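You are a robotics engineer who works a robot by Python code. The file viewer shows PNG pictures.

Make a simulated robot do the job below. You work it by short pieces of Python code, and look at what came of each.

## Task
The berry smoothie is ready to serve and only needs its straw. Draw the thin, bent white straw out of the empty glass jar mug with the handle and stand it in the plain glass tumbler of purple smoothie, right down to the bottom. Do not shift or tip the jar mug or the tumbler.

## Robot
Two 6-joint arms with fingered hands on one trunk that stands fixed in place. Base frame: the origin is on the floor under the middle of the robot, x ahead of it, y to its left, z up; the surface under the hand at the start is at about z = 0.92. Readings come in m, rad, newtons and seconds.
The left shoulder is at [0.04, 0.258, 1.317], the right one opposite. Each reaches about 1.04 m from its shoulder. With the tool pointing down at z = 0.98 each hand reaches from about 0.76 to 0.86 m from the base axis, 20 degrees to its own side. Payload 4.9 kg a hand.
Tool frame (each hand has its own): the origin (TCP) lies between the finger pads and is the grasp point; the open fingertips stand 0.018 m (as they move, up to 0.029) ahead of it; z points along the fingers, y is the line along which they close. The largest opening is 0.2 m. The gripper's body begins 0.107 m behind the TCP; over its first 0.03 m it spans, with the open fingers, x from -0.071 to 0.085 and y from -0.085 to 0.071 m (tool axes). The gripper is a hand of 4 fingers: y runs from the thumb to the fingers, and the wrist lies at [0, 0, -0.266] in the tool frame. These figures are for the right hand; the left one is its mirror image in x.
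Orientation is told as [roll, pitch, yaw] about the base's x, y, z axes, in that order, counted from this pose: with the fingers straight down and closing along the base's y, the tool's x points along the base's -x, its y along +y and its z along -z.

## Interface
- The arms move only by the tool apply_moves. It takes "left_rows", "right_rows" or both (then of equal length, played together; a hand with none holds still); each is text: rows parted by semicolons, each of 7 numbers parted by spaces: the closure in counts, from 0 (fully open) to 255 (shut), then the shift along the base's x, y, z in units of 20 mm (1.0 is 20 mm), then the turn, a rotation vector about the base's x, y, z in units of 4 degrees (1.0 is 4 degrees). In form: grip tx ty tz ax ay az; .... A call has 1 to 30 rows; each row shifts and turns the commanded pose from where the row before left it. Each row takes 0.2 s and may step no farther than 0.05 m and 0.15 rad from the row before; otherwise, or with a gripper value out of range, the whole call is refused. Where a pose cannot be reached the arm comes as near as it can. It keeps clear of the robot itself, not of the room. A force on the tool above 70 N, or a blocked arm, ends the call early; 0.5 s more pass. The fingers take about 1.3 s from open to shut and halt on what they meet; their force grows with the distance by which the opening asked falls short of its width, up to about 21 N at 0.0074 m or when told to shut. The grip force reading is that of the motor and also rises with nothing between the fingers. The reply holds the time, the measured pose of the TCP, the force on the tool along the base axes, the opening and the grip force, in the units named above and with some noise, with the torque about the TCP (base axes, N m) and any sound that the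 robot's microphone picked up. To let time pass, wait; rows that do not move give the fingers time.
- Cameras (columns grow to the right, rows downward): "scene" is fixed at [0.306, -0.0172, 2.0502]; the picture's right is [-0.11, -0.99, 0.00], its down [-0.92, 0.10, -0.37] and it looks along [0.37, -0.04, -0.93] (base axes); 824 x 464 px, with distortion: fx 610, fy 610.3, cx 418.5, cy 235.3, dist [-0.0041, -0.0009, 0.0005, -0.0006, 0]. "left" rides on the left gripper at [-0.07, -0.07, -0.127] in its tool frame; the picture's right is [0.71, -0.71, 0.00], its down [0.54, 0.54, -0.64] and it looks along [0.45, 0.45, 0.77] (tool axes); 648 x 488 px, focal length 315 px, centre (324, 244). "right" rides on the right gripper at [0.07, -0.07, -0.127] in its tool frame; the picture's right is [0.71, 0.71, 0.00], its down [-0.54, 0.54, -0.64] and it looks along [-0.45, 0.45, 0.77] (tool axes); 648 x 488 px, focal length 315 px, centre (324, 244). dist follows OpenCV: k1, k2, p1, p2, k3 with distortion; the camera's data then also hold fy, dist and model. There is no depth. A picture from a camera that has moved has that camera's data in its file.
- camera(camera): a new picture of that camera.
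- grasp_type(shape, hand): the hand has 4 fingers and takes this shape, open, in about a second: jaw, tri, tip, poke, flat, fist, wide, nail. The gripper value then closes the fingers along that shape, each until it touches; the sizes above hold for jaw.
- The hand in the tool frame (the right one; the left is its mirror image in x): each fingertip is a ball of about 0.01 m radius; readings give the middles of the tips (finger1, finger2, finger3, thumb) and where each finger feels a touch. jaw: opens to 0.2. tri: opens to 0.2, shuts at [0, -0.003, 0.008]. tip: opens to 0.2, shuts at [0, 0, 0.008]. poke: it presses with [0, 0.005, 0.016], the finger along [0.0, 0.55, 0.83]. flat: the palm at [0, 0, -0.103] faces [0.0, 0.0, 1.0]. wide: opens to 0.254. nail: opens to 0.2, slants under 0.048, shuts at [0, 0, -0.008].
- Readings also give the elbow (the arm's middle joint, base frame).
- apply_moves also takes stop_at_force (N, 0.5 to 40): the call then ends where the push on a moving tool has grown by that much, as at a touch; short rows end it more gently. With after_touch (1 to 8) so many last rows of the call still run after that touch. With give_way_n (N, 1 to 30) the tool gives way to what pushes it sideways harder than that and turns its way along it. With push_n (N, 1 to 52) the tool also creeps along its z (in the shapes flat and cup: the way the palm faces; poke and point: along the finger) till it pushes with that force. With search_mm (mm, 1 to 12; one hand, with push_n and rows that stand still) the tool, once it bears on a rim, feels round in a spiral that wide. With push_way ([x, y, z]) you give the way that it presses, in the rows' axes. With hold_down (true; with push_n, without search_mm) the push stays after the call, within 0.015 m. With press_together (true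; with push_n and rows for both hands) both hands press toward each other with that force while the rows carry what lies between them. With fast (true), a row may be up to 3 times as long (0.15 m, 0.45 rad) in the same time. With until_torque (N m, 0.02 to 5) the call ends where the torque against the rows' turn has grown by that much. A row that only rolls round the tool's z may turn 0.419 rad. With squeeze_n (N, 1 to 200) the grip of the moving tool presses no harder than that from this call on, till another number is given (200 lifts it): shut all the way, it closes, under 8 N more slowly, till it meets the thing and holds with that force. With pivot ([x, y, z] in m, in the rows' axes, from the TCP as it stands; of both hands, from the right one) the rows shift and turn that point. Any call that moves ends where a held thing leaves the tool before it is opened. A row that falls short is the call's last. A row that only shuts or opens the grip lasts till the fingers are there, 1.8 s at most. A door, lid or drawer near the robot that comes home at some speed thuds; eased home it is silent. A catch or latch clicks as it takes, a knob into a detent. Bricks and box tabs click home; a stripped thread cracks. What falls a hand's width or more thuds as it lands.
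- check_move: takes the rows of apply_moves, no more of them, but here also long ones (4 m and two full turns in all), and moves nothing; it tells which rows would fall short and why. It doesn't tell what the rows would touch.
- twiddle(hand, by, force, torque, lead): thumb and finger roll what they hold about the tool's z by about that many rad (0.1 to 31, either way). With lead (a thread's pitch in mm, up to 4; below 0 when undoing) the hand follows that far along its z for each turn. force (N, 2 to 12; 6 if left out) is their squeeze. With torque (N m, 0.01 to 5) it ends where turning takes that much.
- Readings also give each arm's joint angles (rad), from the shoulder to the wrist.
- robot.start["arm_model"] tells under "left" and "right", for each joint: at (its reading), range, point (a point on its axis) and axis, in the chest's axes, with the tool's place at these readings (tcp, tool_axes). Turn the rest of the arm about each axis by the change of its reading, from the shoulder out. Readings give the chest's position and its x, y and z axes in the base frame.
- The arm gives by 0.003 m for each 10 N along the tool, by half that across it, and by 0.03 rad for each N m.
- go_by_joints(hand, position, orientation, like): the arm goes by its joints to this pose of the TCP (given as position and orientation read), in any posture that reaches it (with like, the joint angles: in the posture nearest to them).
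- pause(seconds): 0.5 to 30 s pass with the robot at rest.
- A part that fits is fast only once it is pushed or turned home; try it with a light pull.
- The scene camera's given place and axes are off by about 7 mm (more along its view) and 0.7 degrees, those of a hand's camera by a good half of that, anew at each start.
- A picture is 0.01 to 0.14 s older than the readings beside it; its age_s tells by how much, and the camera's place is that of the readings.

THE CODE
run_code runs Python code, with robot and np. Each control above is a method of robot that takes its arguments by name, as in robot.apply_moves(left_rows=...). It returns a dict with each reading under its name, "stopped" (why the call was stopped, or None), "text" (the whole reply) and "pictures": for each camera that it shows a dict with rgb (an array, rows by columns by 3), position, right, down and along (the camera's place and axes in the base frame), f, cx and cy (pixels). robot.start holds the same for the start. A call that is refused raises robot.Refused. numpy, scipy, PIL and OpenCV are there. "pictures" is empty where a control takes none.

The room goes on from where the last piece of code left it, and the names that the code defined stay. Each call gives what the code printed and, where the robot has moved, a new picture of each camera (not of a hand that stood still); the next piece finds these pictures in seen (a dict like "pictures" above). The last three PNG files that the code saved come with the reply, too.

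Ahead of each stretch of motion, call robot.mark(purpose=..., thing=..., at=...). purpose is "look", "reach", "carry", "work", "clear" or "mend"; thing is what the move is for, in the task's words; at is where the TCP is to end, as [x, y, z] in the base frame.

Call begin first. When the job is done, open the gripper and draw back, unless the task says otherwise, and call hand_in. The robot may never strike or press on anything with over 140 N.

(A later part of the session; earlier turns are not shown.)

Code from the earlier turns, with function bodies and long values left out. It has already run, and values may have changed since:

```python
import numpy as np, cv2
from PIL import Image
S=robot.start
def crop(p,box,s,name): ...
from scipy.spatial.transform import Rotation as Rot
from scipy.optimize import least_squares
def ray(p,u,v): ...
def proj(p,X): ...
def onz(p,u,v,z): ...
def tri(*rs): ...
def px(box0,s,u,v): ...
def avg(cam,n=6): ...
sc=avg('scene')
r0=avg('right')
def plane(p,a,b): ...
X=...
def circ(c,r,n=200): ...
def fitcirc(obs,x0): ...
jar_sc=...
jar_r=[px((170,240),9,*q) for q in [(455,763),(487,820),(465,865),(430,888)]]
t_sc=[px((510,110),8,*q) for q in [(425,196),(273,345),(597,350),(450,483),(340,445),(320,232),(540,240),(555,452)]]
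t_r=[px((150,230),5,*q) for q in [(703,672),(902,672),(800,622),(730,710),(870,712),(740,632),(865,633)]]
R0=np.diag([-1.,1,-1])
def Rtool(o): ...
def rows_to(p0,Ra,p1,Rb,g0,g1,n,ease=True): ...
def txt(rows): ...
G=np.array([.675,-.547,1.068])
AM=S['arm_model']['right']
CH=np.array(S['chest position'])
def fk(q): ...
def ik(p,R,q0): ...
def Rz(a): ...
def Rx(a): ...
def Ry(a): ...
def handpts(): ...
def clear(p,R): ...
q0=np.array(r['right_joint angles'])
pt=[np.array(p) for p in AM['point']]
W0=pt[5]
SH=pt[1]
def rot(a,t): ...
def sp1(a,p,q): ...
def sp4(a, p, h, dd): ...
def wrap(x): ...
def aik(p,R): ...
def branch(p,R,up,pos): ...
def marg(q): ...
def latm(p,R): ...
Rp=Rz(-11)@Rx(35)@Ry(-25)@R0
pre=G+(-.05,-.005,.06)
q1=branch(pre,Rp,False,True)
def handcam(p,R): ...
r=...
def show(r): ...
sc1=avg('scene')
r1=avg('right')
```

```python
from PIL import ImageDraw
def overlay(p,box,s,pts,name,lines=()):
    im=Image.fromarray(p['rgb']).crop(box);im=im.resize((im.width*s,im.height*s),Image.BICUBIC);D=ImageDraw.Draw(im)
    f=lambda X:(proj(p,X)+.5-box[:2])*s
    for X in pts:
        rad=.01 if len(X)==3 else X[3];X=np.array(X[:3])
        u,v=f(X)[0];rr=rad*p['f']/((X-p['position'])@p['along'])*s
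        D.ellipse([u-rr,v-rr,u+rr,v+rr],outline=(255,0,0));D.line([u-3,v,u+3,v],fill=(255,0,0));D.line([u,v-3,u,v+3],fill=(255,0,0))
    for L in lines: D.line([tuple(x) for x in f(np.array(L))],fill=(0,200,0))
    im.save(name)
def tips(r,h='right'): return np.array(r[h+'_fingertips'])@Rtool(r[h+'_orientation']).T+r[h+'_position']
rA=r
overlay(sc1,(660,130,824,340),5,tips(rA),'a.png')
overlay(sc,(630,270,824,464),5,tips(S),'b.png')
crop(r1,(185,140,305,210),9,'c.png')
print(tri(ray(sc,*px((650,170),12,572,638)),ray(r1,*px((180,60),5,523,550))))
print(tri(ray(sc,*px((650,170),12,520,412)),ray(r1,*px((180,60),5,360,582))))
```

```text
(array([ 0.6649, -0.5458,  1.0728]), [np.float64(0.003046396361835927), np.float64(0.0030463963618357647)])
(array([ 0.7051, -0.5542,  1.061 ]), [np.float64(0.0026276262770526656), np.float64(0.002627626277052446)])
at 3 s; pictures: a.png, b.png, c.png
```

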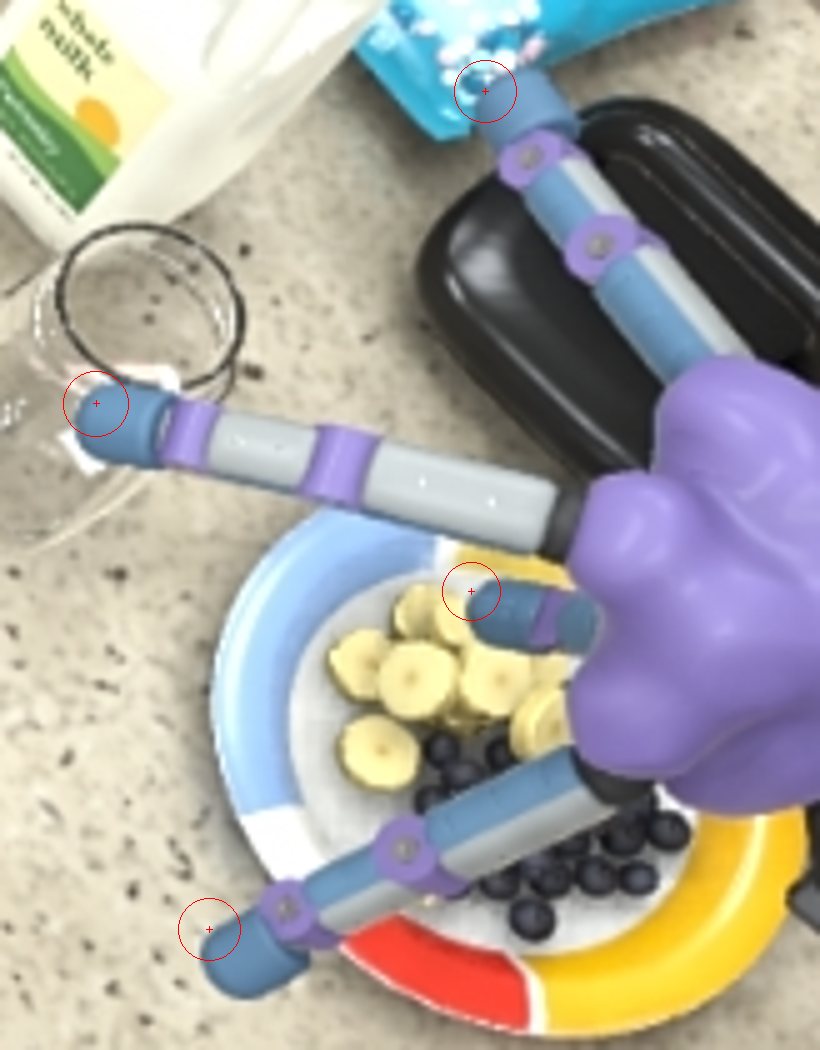

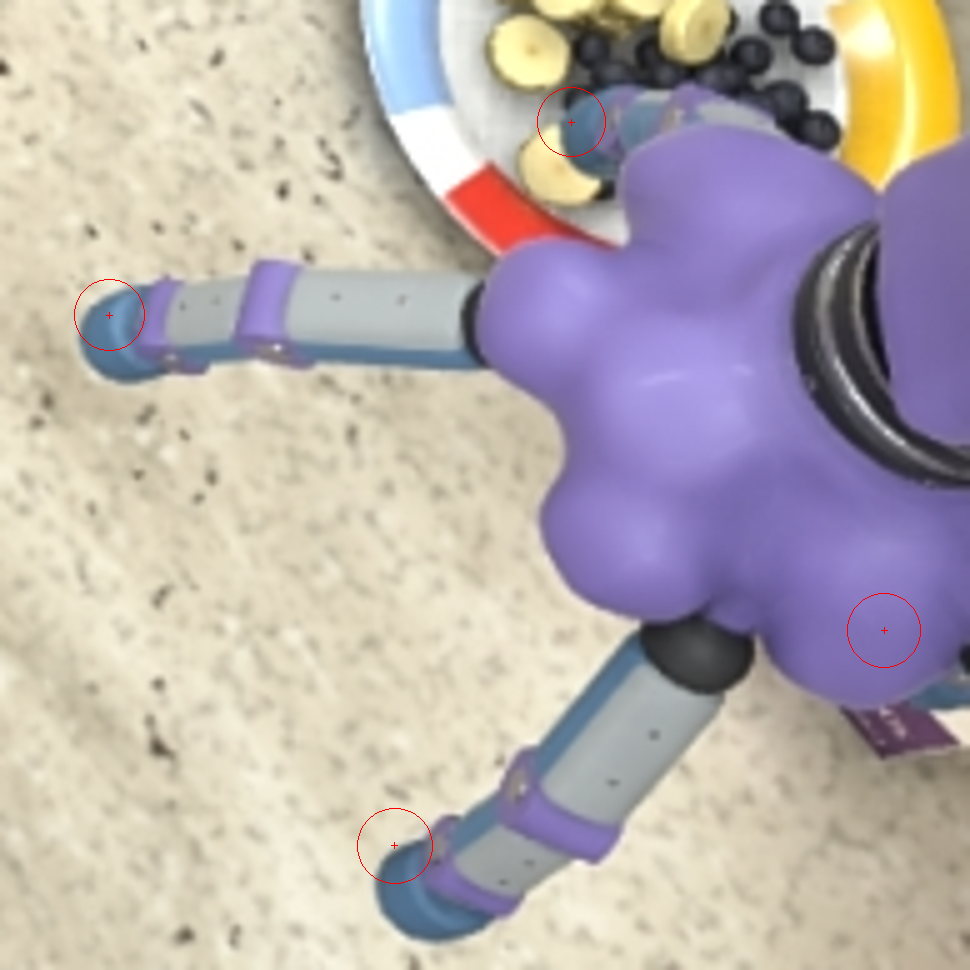

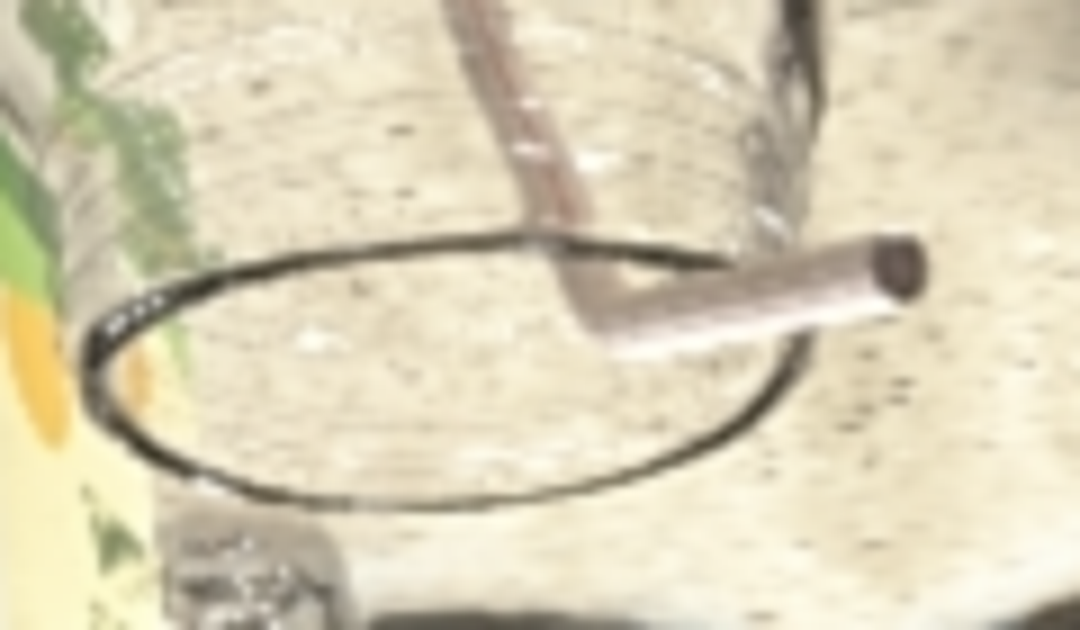

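```python
def top(p,z=.92,x0=.45,x1=1.1,y0=-.75,y1=-.2,res=.001):
    xs=np.arange(x0,x1,res);ys=np.arange(y0,y1,res);X,Y=np.meshgrid(xs,ys)
    Pw=np.c_[X.ravel(),Y.ravel(),np.full(X.size,z)];uv=proj(p,Pw);uv[(Pw-p['position'])@p['along']<.02]=-9
    uv=uv.reshape(*X.shape,2).astype(np.float32)
    return cv2.remap(p['rgb'],uv[...,0],uv[...,1],cv2.INTER_CUBIC)
def hp(im):
    g=cv2.cvtColor(im,cv2.COLOR_RGB2GRAY).astype(np.float32);return cv2.GaussianBlur(g,(0,0),1.3)-cv2.GaussianBlur(g,(0,0),6)
def match(pa,pb,h=22,w=26,th=.6):
    A=top(pa);B=top(pb);a=hp(A);b=hp(B);out=[]
    for j in range(h+w,A.shape[0]-h-w,25):
        for i in range(h+w,A.shape[1]-h-w,25):
            pa_=A[j-h:j+h,i-h:i+h].astype(int)
            if np.percentile(pa_[...,0]-pa_[...,2],2)<-2 or np.percentile(pa_[...,0]-pa_[...,2],98)>60 or pa_.mean()<150: continue
            m=cv2.matchTemplate(b[j-h-w:j+h+w,i-h-w:i+h+w],a[j-h:j+h,i-h:i+h],cv2.TM_CCOEFF_NORMED)
            _,v,_,(x,y)=cv2.minMaxLoc(m)
            if v>th and 0<x<2*w and 0<y<2*w:
                dx=.5*(m[y,x-1]-m[y,x+1])/(m[y,x-1]-2*v+m[y,x+1]);dy=.5*(m[y-1,x]-m[y+1,x])/(m[y-1,x]-2*v+m[y+1,x])
                Xa=np.array([.45+i*.001,-.75+j*.001,.92]);Xb=Xa+np.array([x+dx-w,y+dy-w,0])*.001
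                out.append((proj(pa,Xa)[0],proj(pb,Xb)[0],Xa,Xb-Xa,v))
    return out
m0=match(sc,r0);m1=match(sc,r1,th=.5)
for m in (m0,m1):
    print(len(m))
    for x in m[::max(1,len(m)//14)]: print(x[2][:2],x[3][:2],round(x[4],2))
Image.fromarray(np.hstack([top(sc),top(r0),top(r1)])).save('a.png')
crop(r1,(295,115,385,215),9,'b.png');crop(r1,(160,10,290,140),7,'c.png')
```

```text
157
[ 0.748 -0.702] [0.009 0.001] 0.97
[ 0.598 -0.577] [0.011  0.0015] 0.87
[ 0.548 -0.527] [0.0116 0.0004] 0.77
[ 0.573 -0.502] [ 0.0117 -0.0001] 0.85
[ 1.048 -0.502] [ 0.0101 -0.0028] 0.9
[ 0.923 -0.477] [ 0.0091 -0.0026] 0.71
[ 0.673 -0.452] [ 0.0112 -0.001 ] 0.88
[ 0.598 -0.427] [ 0.0118 -0.0007] 0.98
[ 0.548 -0.402] [ 0.0122 -0.0007] 0.98
[ 0.523 -0.377] [ 0.0125 -0.0007] 0.97
[ 0.573 -0.352] [ 0.0124 -0.0012] 0.98
[ 0.623 -0.327] [ 0.0124 -0.0015] 0.95
[ 0.523 -0.277] [ 0.0131 -0.002 ] 0.94
[ 0.498 -0.252] [-0.0245 -0.0188] 0.91
[ 0.923 -0.252] [ 0.0123 -0.0033] 0.9
77
[ 0.998 -0.702] [-0.024  -0.0118] 0.6
[ 0.848 -0.577] [0.018  0.0159] 0.54
[ 0.623 -0.502] [-0.0039 -0.018 ] 1.0
[ 0.698 -0.477] [0.014  0.0024] 0.95
[ 0.698 -0.452] [0.0141 0.0024] 0.96
[ 0.698 -0.427] [0.0141 0.0023] 0.95
[ 0.673 -0.402] [0.0142 0.0023] 0.97
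[ 0.648 -0.377] [0.0144 0.0024] 0.95
[ 0.648 -0.352] [0.0144 0.0024] 0.96
[ 1.048 -0.352] [0.0141 0.0012] 0.86
[ 0.673 -0.327] [0.0144 0.0023] 0.79
[ 0.623 -0.302] [0.0147 0.0025] 0.95
[ 0.523 -0.277] [ 0.008  -0.0167] 1.0
[ 0.698 -0.277] [0.0146 0.0023] 0.56
[ 0.598 -0.252] [0.0158 0.0013] 0.86
[ 0.848 -0.252] [0.0148 0.0022] 0.78
at 3 s; pictures: a.png, b.png, c.png
```

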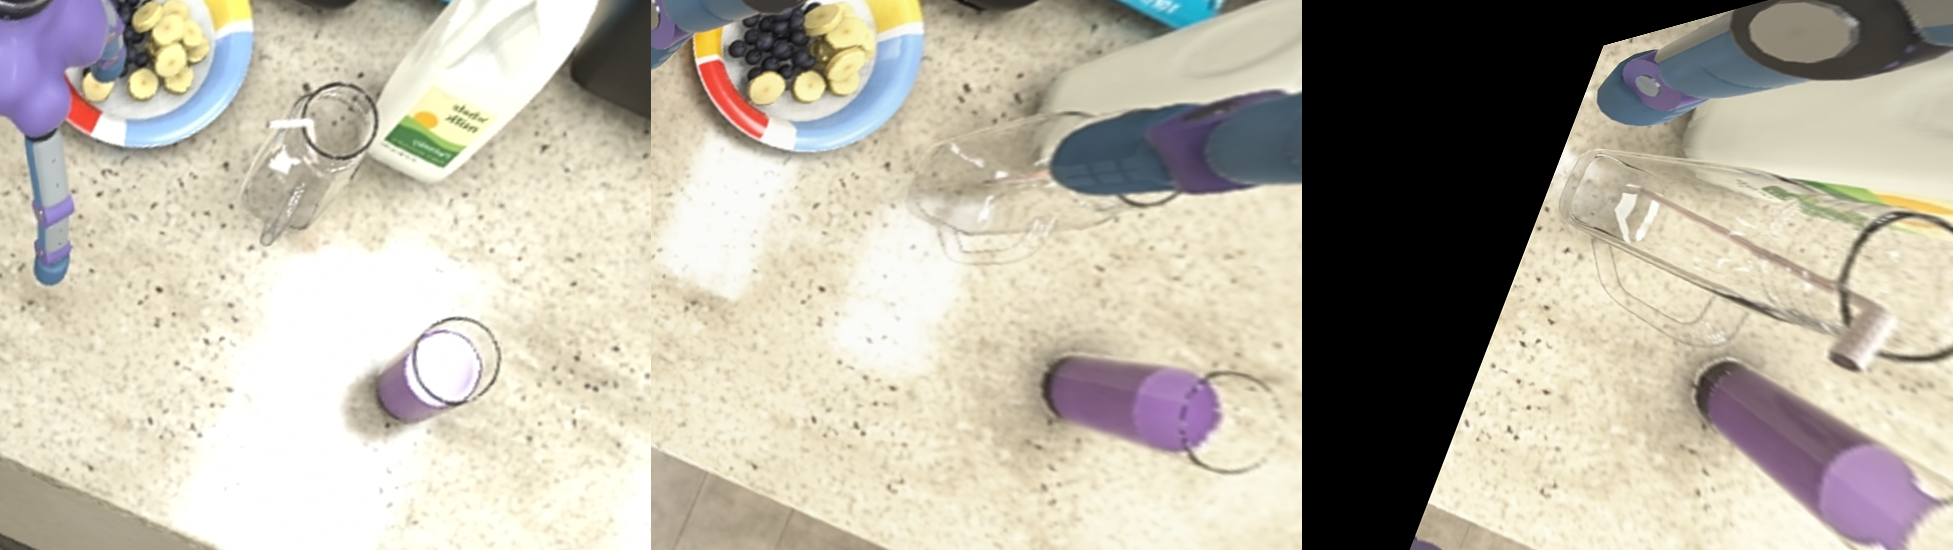

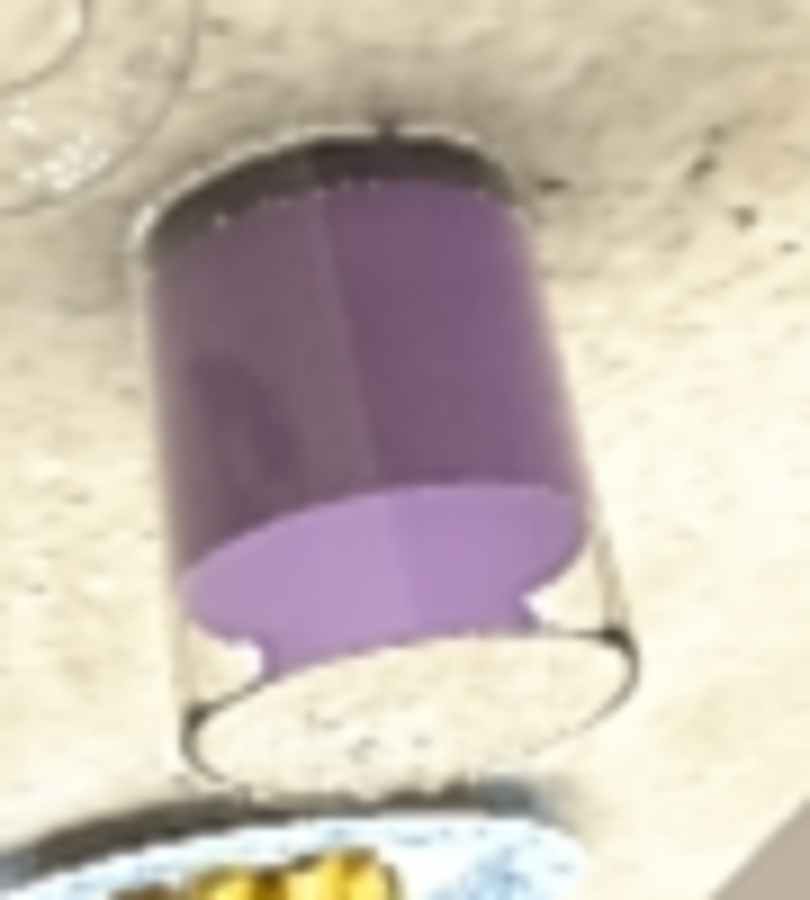

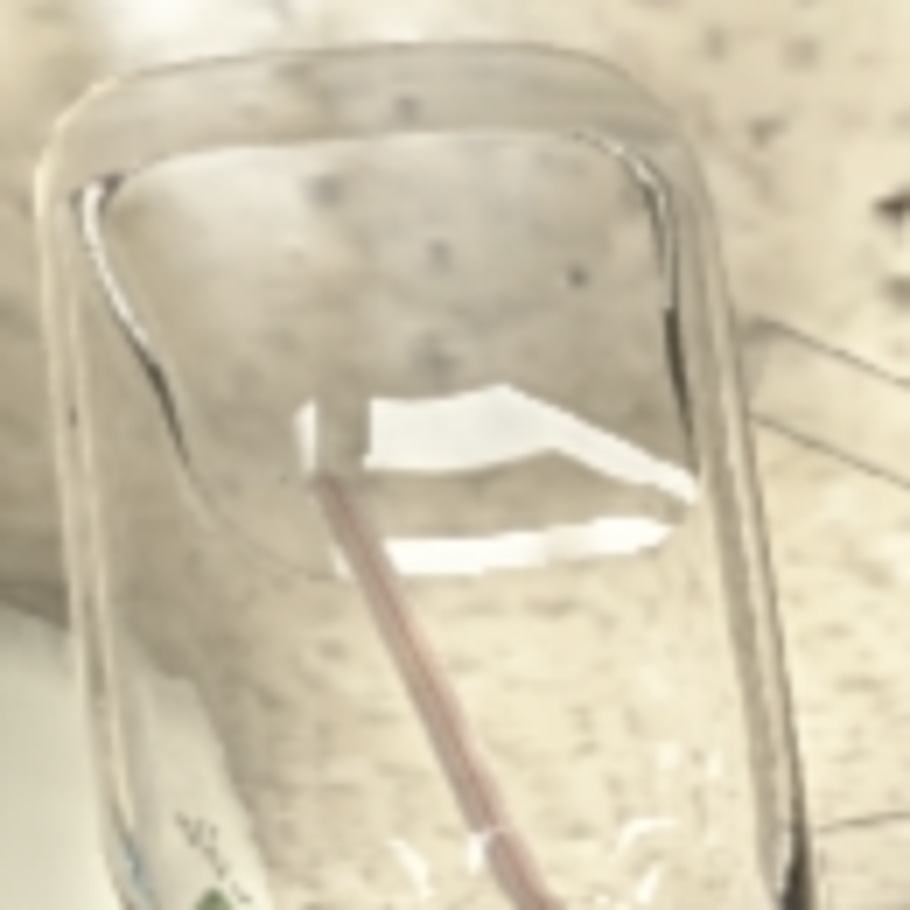

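```python
def corr(p,x):
    M=np.array([p['right'],p['down'],p['along']]).T;U,_,Vt=np.linalg.svd(M);M=U@Vt
    M2=M@Rot.from_rotvec(x[3:6]).as_matrix();q=dict(p);q['position']=p['position']+M@x[:3];q['right'],q['down'],q['along']=M2.T;return q
def good(m,ref): return [x for x in m if np.linalg.norm(x[3][:2]-ref)<.0042 and x[4]>.75 and x[4]<.995]
g0=good(m0,[.0112,-.001]);g1=good(m1,[.0143,.002]);print(len(g0),len(g1))
def nrm(p,uv):
    uv=np.atleast_2d(np.array(uv,float))
    if 'dist' in p:
        K=np.array([[p['f'],0,p['cx']],[0,p['fy'],p['cy']],[0,0,1.]]);xy=cv2.undistortPoints(uv[:,None],K,np.array(p['dist']))[:,0]
    else: xy=(uv-[p['cx'],p['cy']])/p['f']
    return np.c_[xy,np.ones(len(xy))]
def onzs(p,uv,z):
    D=nrm(p,uv)@np.array([p['right'],p['down'],p['along']]);return p['position']+D*((z-p['position'][2])/D[:,2])[:,None]
def circres(p,uv,x):
    X=onzs(p,uv,x[2]);v=X[:,:2]-x[:2];a=np.arctan2(v[:,1],v[:,0])
    f=lambda a:proj(p,np.c_[x[0]+x[3]*np.cos(a),x[1]+x[3]*np.sin(a),np.full(len(a),x[2])])
    A=f(a);T=f(a+.01)-f(a-.01);T/=np.linalg.norm(T,axis=1)[:,None];e=np.array(uv)-A
    return e[:,0]*T[:,1]-e[:,1]*T[:,0]
def lineres(p,uv,A,B):
    a,b=proj(p,[A,B]);t=(b-a)/np.linalg.norm(b-a);e=np.atleast_2d(uv)-a;return e[:,0]*t[1]-e[:,1]*t[0]
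jar_r1=[px((185,140),9,*q) for q in [(95,370),(200,285),(400,248),(550,240),(700,262),(800,350),(720,440),(580,490),(420,505),(280,497),(160,455)]]
t_r1=[px((295,115),9,*q) for q in [(190,745),(260,688),(400,645),(540,632),(632,665),(590,718),(215,780)]]
tb_r1=[px((295,115),9,*q) for q in [(140,225),(220,160),(320,132),(440,132),(510,170)]]
ft_obs=[(tips(rA)[0],px((660,130),5,238,958)),(tips(rA)[1],px((660,130),5,112,424)),(tips(rA)[2],px((660,130),5,510,108)),(tips(rA)[3],px((660,130),5,498,612)),
        (tips(S)[0],px((630,270),5,418,884)),(tips(S)[1],px((630,270),5,120,338))]
OB=dict(tip=[('s',px((650,170),12,572,638)),('1',px((185,140),9,897,268))],bend=[('s',px((650,170),12,522,412)),('1',px((185,140),9,612,325))],foot=[('1',px((160,10),7,330,480)),('0',px((170,240),9,426,372))])
LN=[('s',[px((650,170),12,300,408)]),('0',[px((170,240),9,374,545)]),('1',[px((160,10),7,430,690),px((185,140),9,478,20)])]
EX={}
def unpack(x):
    cams={'s':corr(sc,x[:6]),'0':corr(corr(r0,x[6:12]),x[36:42]),'1':corr(corr(r1,x[6:12]),x[42:48])}
    for k,p in EX.items(): cams[k]=corr(p,x[6:12])
    return cams,x[12],x[13:17],x[17:21],dict(tip=x[21:24],bend=x[24:27],foot=x[27:30])
def F(x,split=False):
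    C,z,J,T,Pp=unpack(x);e={}
    e['pr']=np.r_[x[:3]/.007,x[3:6]/.008,x[6:9]/.003,x[9:12]/.005,(z-.92)/.01,x[31:36],x[36:39]/.0005,x[39:42]/.001,x[42:45]/.0005,x[45:48]/.001]
    for k,g in (('0',g0),('1',g1)):
        e['m'+k]=((proj(C['s'],onzs(C[k],[a[1] for a in g],z))-[a[0] for a in g])/.7).ravel()
    e['j']=np.r_[circres(C['s'],jar_sc,J),circres(C['0'],jar_r,J),circres(C['1'],jar_r1,J)]/.5
    e['t']=np.r_[circres(C['s'],t_sc,T),circres(C['0'],t_r,T),circres(C['1'],t_r1,T),circres(C['1'],tb_r1,np.r_[T[:2],z,x[30]])]/.5
    e['ft']=np.concatenate([(proj(C['s'],X)[0]-uv)/1.5 for X,uv in ft_obs])
    e['st']=np.concatenate([(proj(C[k],Pp[n])[0]-uv)/(1.5 if n=='foot' else .5) for n in OB for k,uv in OB[n]])
    e['ln']=np.concatenate([lineres(C[k],uv,Pp['foot'],Pp['bend']) for k,uv in LN])
    return e if split else np.concatenate(list(e.values()))
x0=np.r_[np.zeros(12),.92,.735,-.557,1.056,.032,.86,-.36,1.017,.038,.665,-.546,1.07,.705,-.554,1.06,.765,-.565,.93,.03,np.zeros(17)]
def solve():
    global X,CAM,ZC,JAR,TUM,ST,sol
    sol=least_squares(F,x0,x_scale=.003,loss='soft_l1');X=sol.x;CAM,ZC,JAR,TUM,ST=unpack(X)
    sd=np.sqrt(np.diag(np.linalg.inv(sol.jac.T@sol.jac)))
    print('scene',X[:6],'hand',X[6:12],sd[6:12]);print('z',ZC,'jar',JAR,'tum',TUM,'base r',X[30]);print(ST,sd[21:30])
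    for k,v in F(X,True).items(): print(k,round(float(np.sqrt(np.mean(v**2))),2),end='; ')
    a=ST['bend']-ST['foot'];b=ST['tip']-ST['bend'];print('\nlong',np.linalg.norm(a),a/np.linalg.norm(a),'short',np.linalg.norm(b),b/np.linalg.norm(b))
solve()
print('cap',tri(ray(CAM['s'],732,88),ray(CAM['1'],160,336)))
```

```text
135 28
scene [ 0.0034 -0.004   0.0063  0.0042 -0.0055  0.0029] hand [ 0.0058  0.     -0.0024 -0.      0.0007 -0.0026] [0.0019 0.0014 0.0012 0.0014 0.0023 0.002 ]
z 0.9222674999779092 jar [ 0.74   -0.5533  1.0533  0.0325] tum [ 0.8657 -0.3563  1.0136  0.0387] base r 0.033013607760839184
{'tip': array([ 0.671 , -0.5395,  1.0711]), 'bend': array([ 0.7112, -0.548 ,  1.0592]), 'foot': array([ 0.7711, -0.5596,  0.9313])} [0.0015 0.0015 0.0019 0.0018 0.0015 0.002  0.0047 0.002  0.0045]
pr 0.51; m0 0.15; m1 0.23; j 0.67; t 0.69; ft 0.55; st 0.31; ln 0.44; 
long 0.14175766989764194 [-0.4223  0.0817  0.9028] short 0.04283042851518247 [-0.9397  0.1986  0.2783]
cap (array([ 0.8699, -0.6135,  1.174 ]), [np.float64(0.0005845091033095446), np.float64(0.000584509103310002)])
at 3 s; pictures: none, as the robot has not moved
```

```python
def unit(v): return np.array(v,float)/np.linalg.norm(v)
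leg=unit(ST['tip']-ST['bend']);dl=unit(ST['bend']-ST['foot'])
Gs=ST['bend']+leg*.030
OBS={'jar':(.740,-.5533,.048,1.03),'neck':(.740,-.5533,.035,1.055),'handle':(.728,-.492,.022,1.022),'milk':(.872,-.618,.06,1.11),'milktop':(.870,-.6135,.04,1.177),'tumbler':(.8657,-.3563,.04,1.016),'plate':(.60,-.68,.12,.955)}
def Rfrom(zt):
    zt=unit(zt);x=unit(leg-(leg@zt)*zt);return np.array([x,np.cross(zt,x),zt]).T
def place(dy,lean,gap=.002):
    az=np.degrees(np.arctan2(-dl[1],-dl[0]));l0=np.degrees(np.arccos(dl[2]))
    dR=Rz(az+dy)@Ry(l0-lean)@Rz(-az);dn=dR@dl;h=unit(dn[:2])
    foot=np.r_[TUM[:2]+h*(.0342-gap-.082*np.tan(np.radians(lean))),.932]
    return dR,foot
res=[]
for tilt in range(24,42,2):
 for roll in range(35,61,5):
  Ra=Rfrom((Rz(-11)@Rx(roll)@Ry(-tilt)@R0)[:,2]);Gt=Gs-Ra[:,2]*.009
  W=[(Gt-Ra[:,2]*.02+leg*.01,Ra),(Gt,Ra),(Gt+[-.015,.003,.075],Ra),(Gt+[-.03,.007,.145],Ra)]
  Q=[branch(p,R,False,True) for p,R in W]
  if any(q is None for q in Q): continue
  m1=min(marg(q) for q in Q);c1=clear(Gt,Ra)
  for dy in range(-10,21,5):
   for lean in (20,25,30):
      dR,foot=place(dy,lean);Rb=dR@Ra;Tt=foot+dR@(Gt-ST['foot'])
      W2=[(Tt+[0,0,.10],Rb),(Tt,Rb),(Tt-Rb[:,2]*.06,Rb)]
      Q2=[branch(p,R,False,True) for p,R in W2]
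      if any(q is None for q in Q2): continue
      m2=min(marg(q) for q in Q2);c2=clear(Tt,Rb)
      if min(m1,m2)>0.05: res.append((round(min(m1/.25,m2/.25,c1[0]/.035,c2[0]/.035),2),tilt,roll,dy,lean,round(m1,2),round(m2,2),c1,c2))
res.sort(key=lambda x:-x[0])
for x in res[:20]: print(*x)
```

```text
0.94 30 60 -10 20 0.28 0.39 (np.float64(0.033), 'milk') (np.float64(0.064), 'handle')
0.94 30 60 -10 25 0.28 0.45 (np.float64(0.033), 'milk') (np.float64(0.057), 'handle')
0.94 30 60 -10 30 0.28 0.5 (np.float64(0.033), 'milk') (np.float64(0.049), 'handle')
0.94 30 60 -5 20 0.28 0.46 (np.float64(0.033), 'milk') (np.float64(0.057), 'handle')
0.94 30 60 -5 25 0.28 0.53 (np.float64(0.033), 'milk') (np.float64(0.048), 'handle')
0.94 30 60 -5 30 0.28 0.6 (np.float64(0.033), 'milk') (np.float64(0.039), 'handle')
0.94 30 60 0 20 0.28 0.5 (np.float64(0.033), 'milk') (np.float64(0.047), 'neck')
0.94 30 60 0 25 0.28 0.59 (np.float64(0.033), 'milk') (np.float64(0.041), 'handle')
0.94 30 60 5 20 0.28 0.51 (np.float64(0.033), 'milk') (np.float64(0.037), 'neck')
0.94 34 35 20 30 0.28 0.23 (np.float64(0.033), 'milk') (np.float64(0.043), 'neck')
0.91 30 55 -10 20 0.29 0.26 (np.float64(0.032), 'milk') (np.float64(0.072), 'tumbler')
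0.91 30 55 -10 25 0.29 0.31 (np.float64(0.032), 'milk') (np.float64(0.067), 'handle')
0.91 30 55 -10 30 0.29 0.36 (np.float64(0.032), 'milk') (np.float64(0.059), 'handle')
0.91 30 55 -5 20 0.29 0.33 (np.float64(0.032), 'milk') (np.float64(0.067), 'handle')
0.91 30 55 -5 25 0.29 0.4 (np.float64(0.032), 'milk') (np.float64(0.058), 'handle')
0.91 30 55 -5 30 0.29 0.47 (np.float64(0.032), 'milk') (np.float64(0.049), 'handle')
0.91 30 55 0 20 0.29 0.37 (np.float64(0.032), 'milk') (np.float64(0.057), 'neck')
0.91 30 55 0 25 0.29 0.46 (np.float64(0.032), 'milk') (np.float64(0.052), 'handle')
0.91 30 55 0 30 0.29 0.54 (np.float64(0.032), 'milk') (np.float64(0.04), 'handle')
0.91 30 55 5 20 0.29 0.38 (np.float64(0.032), 'milk') (np.float64(0.048), 'neck')
at 3 s; pictures: none, as the robot has not moved
```

```python
Rg=Rfrom((Rz(-11)@Rx(48)@Ry(-30)@R0)[:,2]);Gt=Gs-Rg[:,2]*.009;print(Rg.T,Gt,clear(Gt,Rg))
cur=np.array(rA['right_position']);Rcur=Rtool(rA['right_orientation'])
rows=rows_to(cur,Rcur,Gt,Rg,0,210,8)
for row,g in zip(rows,[40,80,120,160,195,210,210,210]): row[0]=g
def segd(p,a,b):
    t=np.clip((p-a)@(b-a)/((b-a)@(b-a)),0,1);return np.linalg.norm(p-a-t*(b-a))
def obsd(X):
    return min((round(float(np.hypot(max(np.hypot(X[0]-x,X[1]-y)-r_,0),max(X[2]-h,0))),3),k) for k,(x,y,r_,h) in OBS.items())
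p=cur.copy();R=Rcur.copy()
for row in rows:
    p=p+np.array(row[1:4])*.02;R=Rot.from_rotvec(np.radians(np.array(row[4:])*4)).as_matrix()@R
    w=.2*(1-row[0]/255);z=.008+.011*(1-(1-w/.1)**2)
    th=p+R@[0,-w/2-.01,z];f2=p+R@[0,w/2+.01,z]
    print(p,round(segd(th,ST['bend'],ST['tip']),3),round(segd(f2,ST['bend'],ST['tip']),3),obsd(th),obsd(f2),branch(p,R,False,True)[1].round(2))
ck=robot.check_move(right_rows=txt(rows));print(ck['text'])
```

```text
[[-0.7122  0.6928 -0.113 ]
 [ 0.3409  0.482   0.8071]
 [ 0.6136  0.5364 -0.5795]] [ 0.6775 -0.5469  1.0728] (np.float64(0.029), 'milk')
[ 0.629  -0.5511  1.1232] 0.096 0.121 (0.093, 'jar') (0.143, 'neck') 1.23
[ 0.6353 -0.5506  1.1166] 0.077 0.1 (0.077, 'jar') (0.122, 'neck') 1.2
[ 0.6428 -0.5499  1.1088] 0.059 0.079 (0.063, 'jar') (0.101, 'neck') 1.17
[ 0.651  -0.5492  1.1003] 0.042 0.059 (0.051, 'jar') (0.08, 'neck') 1.14
[ 0.6592 -0.5485  1.0918] 0.028 0.041 (0.043, 'jar') (0.062, 'neck') 1.11
[ 0.6668 -0.5478  1.084 ] 0.024 0.032 (0.035, 'jar') (0.05, 'neck') 1.08
[ 0.6731 -0.5473  1.0774] 0.026 0.029 (0.026, 'jar') (0.042, 'neck') 1.06
[ 0.6775 -0.5469  1.0728] 0.028 0.028 (0.019, 'jar') (0.036, 'neck') 1.04
every row is in reach
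right fingertips at the last pose, as now bent (base frame): [[0.57, -0.454, 1.063], [0.72, -0.491, 1.156], [0.773, -0.653, 1.096], [0.646, -0.596, 0.98]]
at 3 s; pictures: scene
```

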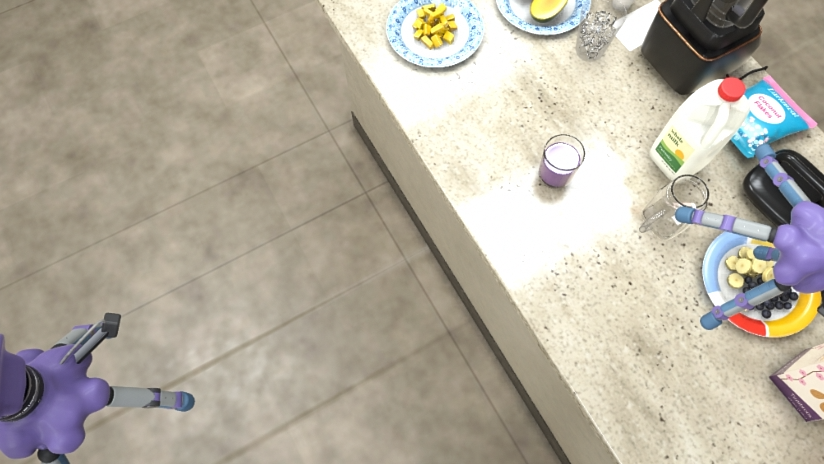

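```python
print([onz(CAM['1'],*q,ZC).round(3) for q in [(110,97),(135,96),(165,98)]])
print([onz(CAM['0'],*px((100,180),3,*q),ZC).round(3) for q in [(175,350),(210,342),(300,345)]])
print([onz(CAM['s'],*px((500,30),3,*q),ZC).round(3) for q in [(450,370),(512,445),(590,428)]])
f3=Gt+Rg@[-.1433,0,-.011]
overlay(CAM['1'],(60,0,400,400),3,[f3,[*f3[:2],ZC,.003],[*Gs,.0026],[*ST['foot'],.0026]],'a.png',[circ(JAR,JAR[3]),circ(TUM,TUM[3]),circ([.740,-.5533,1.03],.048)])
overlay(CAM['s'],(620,60,800,260),5,[f3,[*f3[:2],ZC,.003],[*Gs,.0026]],'b.png',[circ(JAR,JAR[3]),circ([.872,-.618,ZC],.06),circ([.872,-.618,1.1],.06)])
```

```text
[array([ 0.84 , -0.644,  0.922]), array([ 0.832, -0.621,  0.922]), array([ 0.827, -0.593,  0.922])]
[array([ 0.856, -0.671,  0.922]), array([ 0.841, -0.649,  0.922]), array([ 0.829, -0.592,  0.922])]
[array([ 0.892, -0.564,  0.922]), array([ 0.83 , -0.591,  0.922]), array([ 0.837, -0.648,  0.922])]
at 3 s; pictures: a.png, b.png
```

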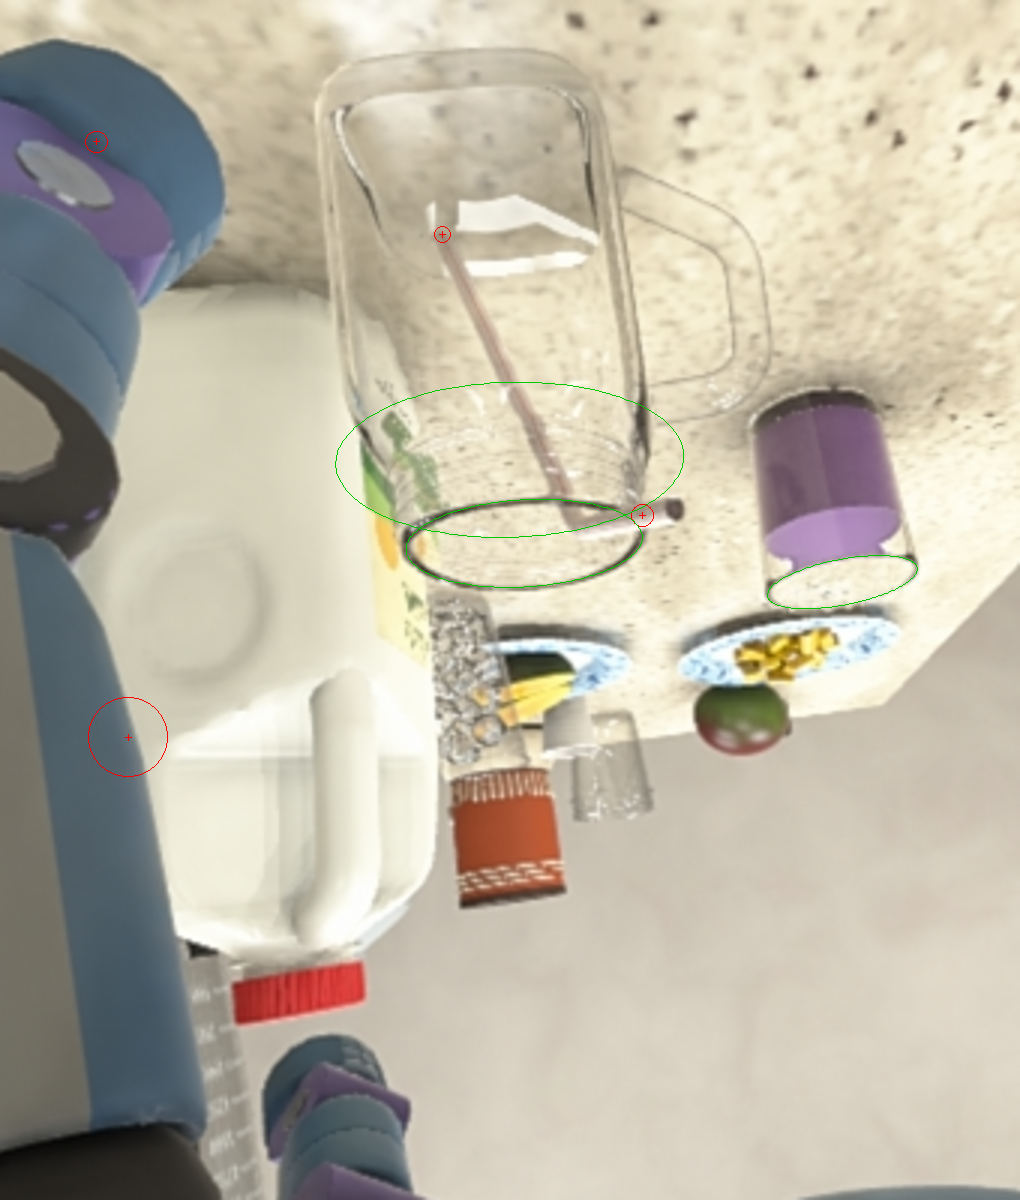

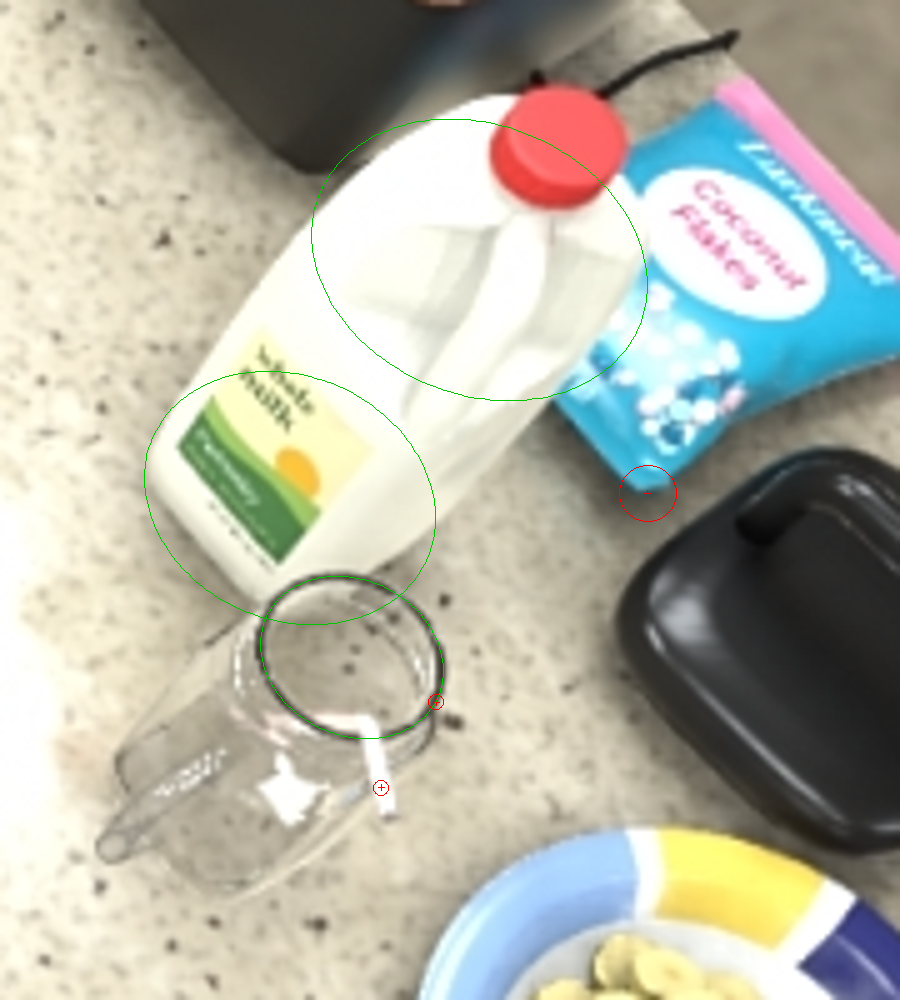

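```python
for row,g in zip(rows,[40,80,120,160,195,218,218,218]): row[0]=g
robot.mark(purpose='reach',thing='the bent white straw in the jar mug',at=[float(x) for x in Gt])
r=robot.apply_moves(right_rows=txt(rows));show(r);rB=r
sc2=avg('scene');r2=avg('right')
c2=corr(r2,X[6:12]);s2=corr(sc2,X[:6])
overlay(c2,(220,140,420,340),5,[tips(r)[1],tips(r)[3],[*Gs,.0026],[*ST['tip'],.0026],[*ST['bend'],.0026]],'a.png',[circ(JAR,JAR[3])])
overlay(s2,(650,140,790,280),7,[*tips(r),[*Gs,.0026]],'b.png',[circ(JAR,JAR[3])])
```

```text
stopped None
time_s: 5.1
right_position: [0.6776, -0.5481, 1.0724]
right_orientation: [0.944, -0.116, -0.774]
right_ft_force: [-1.0, 0.2, -0.2]
right_wrist_torque: [0.03, 0.01, 0.01]
right_gripper_width: 0.081
right_gripper_force: 0.1
right_shape: tip
right_fingertips: [[0.1416, 0.0002, -0.0104], [0.0003, 0.0452, 0.0084], [-0.1413, 0.0008, -0.0102], [0.0003, -0.0588, 0.0085]]
right_joint angles: [0.363, 1.042, 0.0, 1.333, -1.819, 1.447, 1.613]
right_elbow: [0.1367, -0.5815, 1.1502]
right joints allow a turn about the tool's z of: [1.396, -4.538]
at 6 s; pictures: scene, right, a.png, b.png
```

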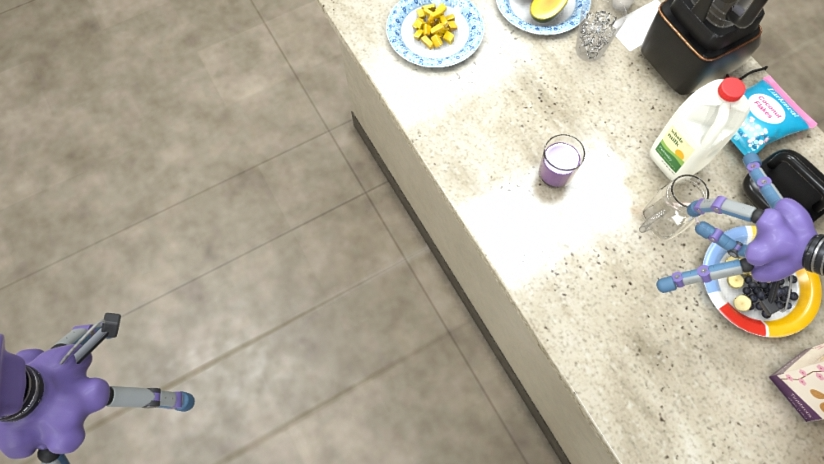

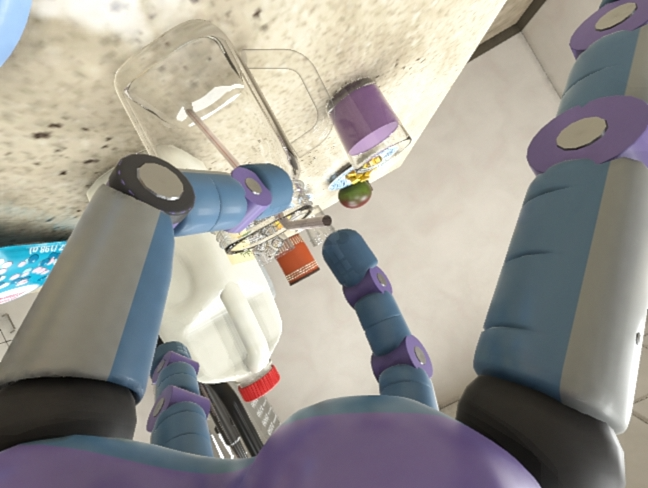

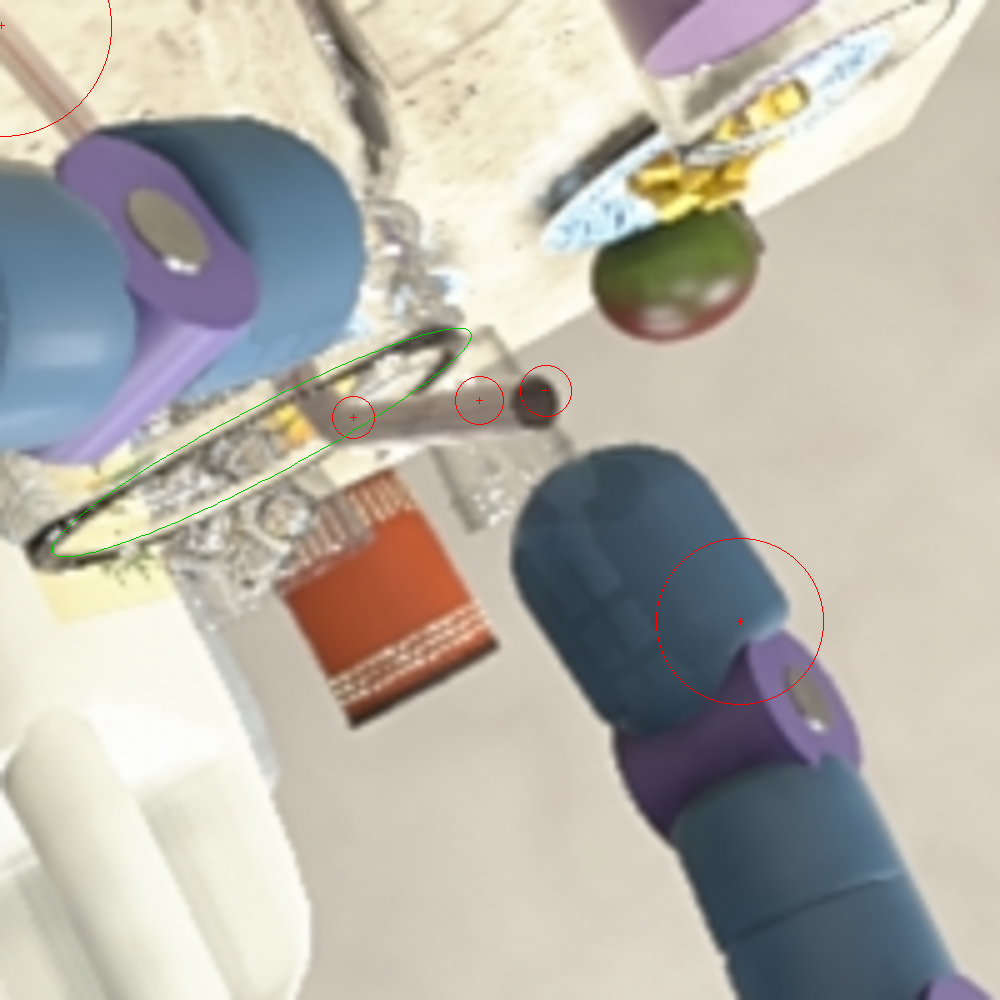

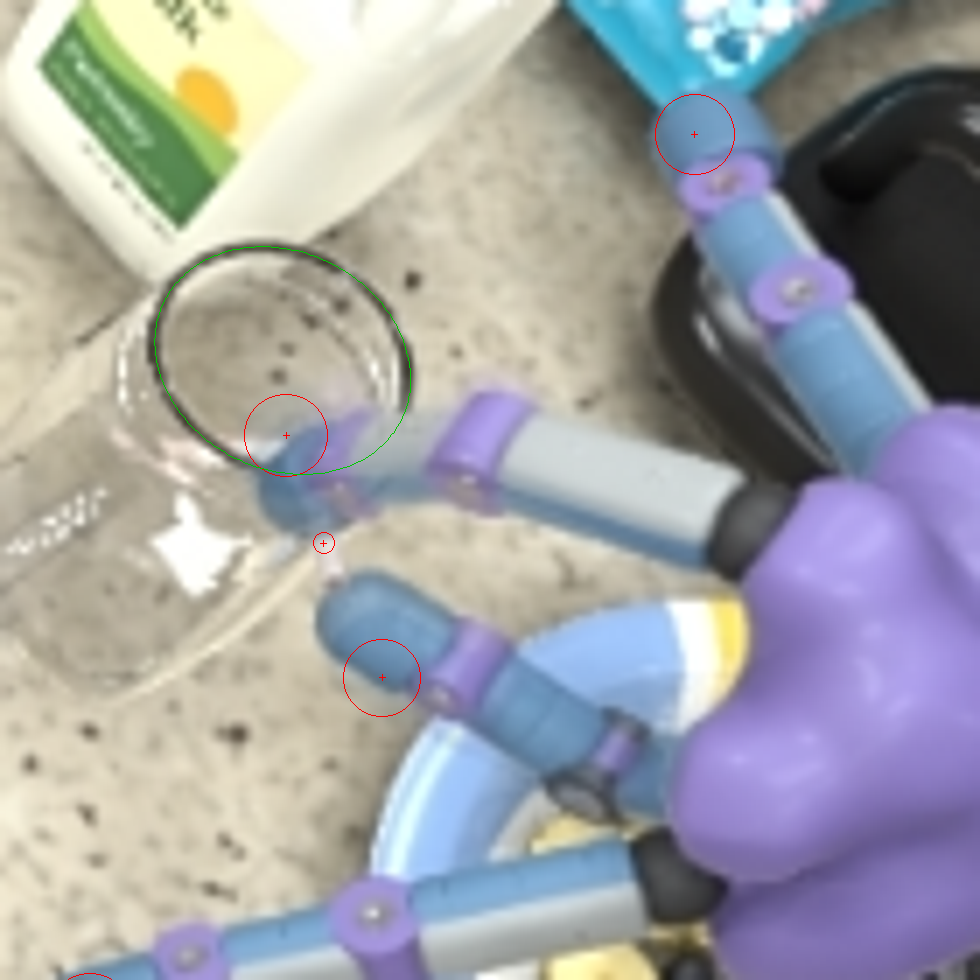

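```python
rb=robot.camera(camera='right');show(rb)
r2=avg('right');c2=corr(r2,X[6:12])
print(r2['position'],rb['pictures']['right']['position'])
crop(r2,(215,180,365,280),7,'b.png')
if 'right_fingertips' in rb:
    overlay(c2,(220,140,420,340),5,[tips(rb)[1],tips(rb)[3],[*Gs,.0026],[*ST['tip'],.0026],[*ST['bend'],.0026]],'a.png',[circ(JAR,JAR[3])])
```

```text
stopped None
taken
[ 0.5264 -0.6009  1.0831] [ 0.5264 -0.6009  1.0831]
at 6 s; pictures: b.png
```

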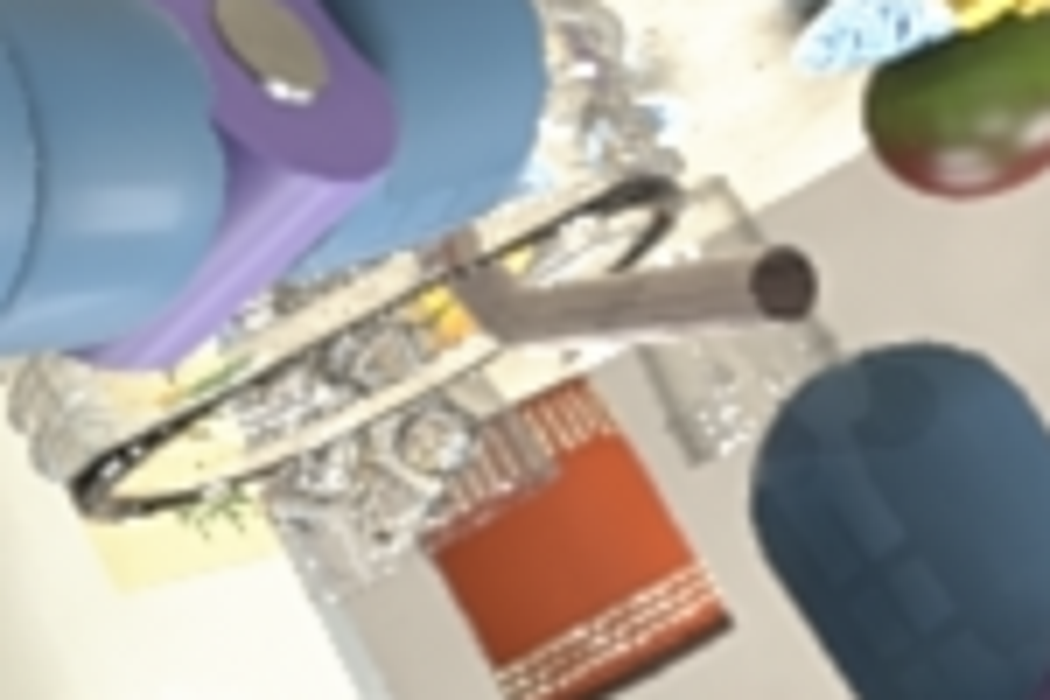

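```python
EX['2']=r2
P2=lambda *q: px((215,180),7,*q)
OB['tip'].append(('2',P2(783,284)));OB['bend'].append(('2',P2(505,314)));OB['foot'].append(('2',(190,111)))
jar_r2=[P2(*q) for q in [(85,495),(200,410),(400,300),(560,215),(665,190),(645,245),(400,398),(250,470),(150,503)]]
g2=[x for x in match(sc,r2,th=.5) if np.linalg.norm(x[3][:2]-[.0143,.002])<.008 and .75<x[4]<.995];print(len(g2))
F0=F
def F(x,split=False):
    e=F0(x,True);C,z,J,T,Pp=unpack(x)
    e['j2']=circres(C['2'],jar_r2,J)/.6
    e['m2']=((proj(C['s'],onzs(C['2'],[a[1] for a in g2],z))-[a[0] for a in g2])/.7).ravel()
    return e if split else np.concatenate(list(e.values()))
solve()
def toolpose(p):
    M=np.array([p['right'],p['down'],p['along']]).T;Mt=np.array([[.70711,.70711,0],[-.54168,.54168,-.64279],[-.45452,.45452,.76604]]).T
    R=M@np.linalg.inv(Mt);U,_,Vt=np.linalg.svd(R);R=U@Vt;return p['position']-R@[.07,-.07,-.127],R
pt2,R2=toolpose(r2);print(pt2,rB['right_position'],R2.T,Rtool(rB['right_orientation']).T)
for k in ST: print(k,R2.T@(ST[k]-pt2))
a=R2.T@(ST['bend']-pt2);b=R2.T@(ST['tip']-pt2);u=unit(b-a);t=(np.array([0,0,.008])-a)@u;print('nearest',t,a+t*u,u)
overlay(CAM['2'],(220,140,420,340),5,[pt2+R2@[0,.0245,.008],pt2+R2@[0,-.0245,.008],[*(pt2+R2@[0,0,.008]),.001],[*ST['tip'],.0026],[*ST['bend'],.0026]],'a.png',[circ(JAR,JAR[3])])
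```

```text
7
scene [ 0.0023 -0.0051  0.0034  0.0029 -0.0051  0.003 ] hand [ 0.0041 -0.002  -0.0031  0.0005  0.0016 -0.0027] [0.0015 0.001  0.0011 0.0013 0.0019 0.0017]
z 0.9190414913556251 jar [ 0.7407 -0.5553  1.0509  0.0327] tum [ 0.8672 -0.3572  1.0108  0.0389] base r 0.0331702097632547
{'tip': array([ 0.6713, -0.5414,  1.069 ]), 'bend': array([ 0.7125, -0.5501,  1.0563]), 'foot': array([ 0.7693, -0.5615,  0.9319])} [0.0014 0.001  0.0013 0.0016 0.001  0.0014 0.0044 0.0015 0.0035]
pr 0.53; m0 0.15; m1 0.25; j 0.68; t 0.69; ft 0.7; st 0.59; ln 0.57; j2 1.05; m2 0.46; 
long 0.13726535478666066 [-0.4137  0.0826  0.9067] short 0.04395515193072913 [-0.9368  0.1987  0.2879]
[ 0.6784 -0.5485  1.0736] [0.6776, -0.5481, 1.0724] [[-0.7082  0.6959 -0.1189]
 [ 0.3431  0.4864  0.8036]
 [ 0.6171  0.5283 -0.5832]] [[-0.7103  0.6943 -0.1157]
 [ 0.343   0.485   0.8045]
 [ 0.6147  0.5317 -0.5826]]
tip [ 0.0104 -0.0027  0.0021]
bend [-0.0233 -0.003   0.0303]
foot [-0.0566 -0.089   0.1319]
nearest 0.0321733024708235 [ 0.0014 -0.0027  0.0096] [ 0.7675  0.0066 -0.641 ]
at 6 s; pictures: a.png
```

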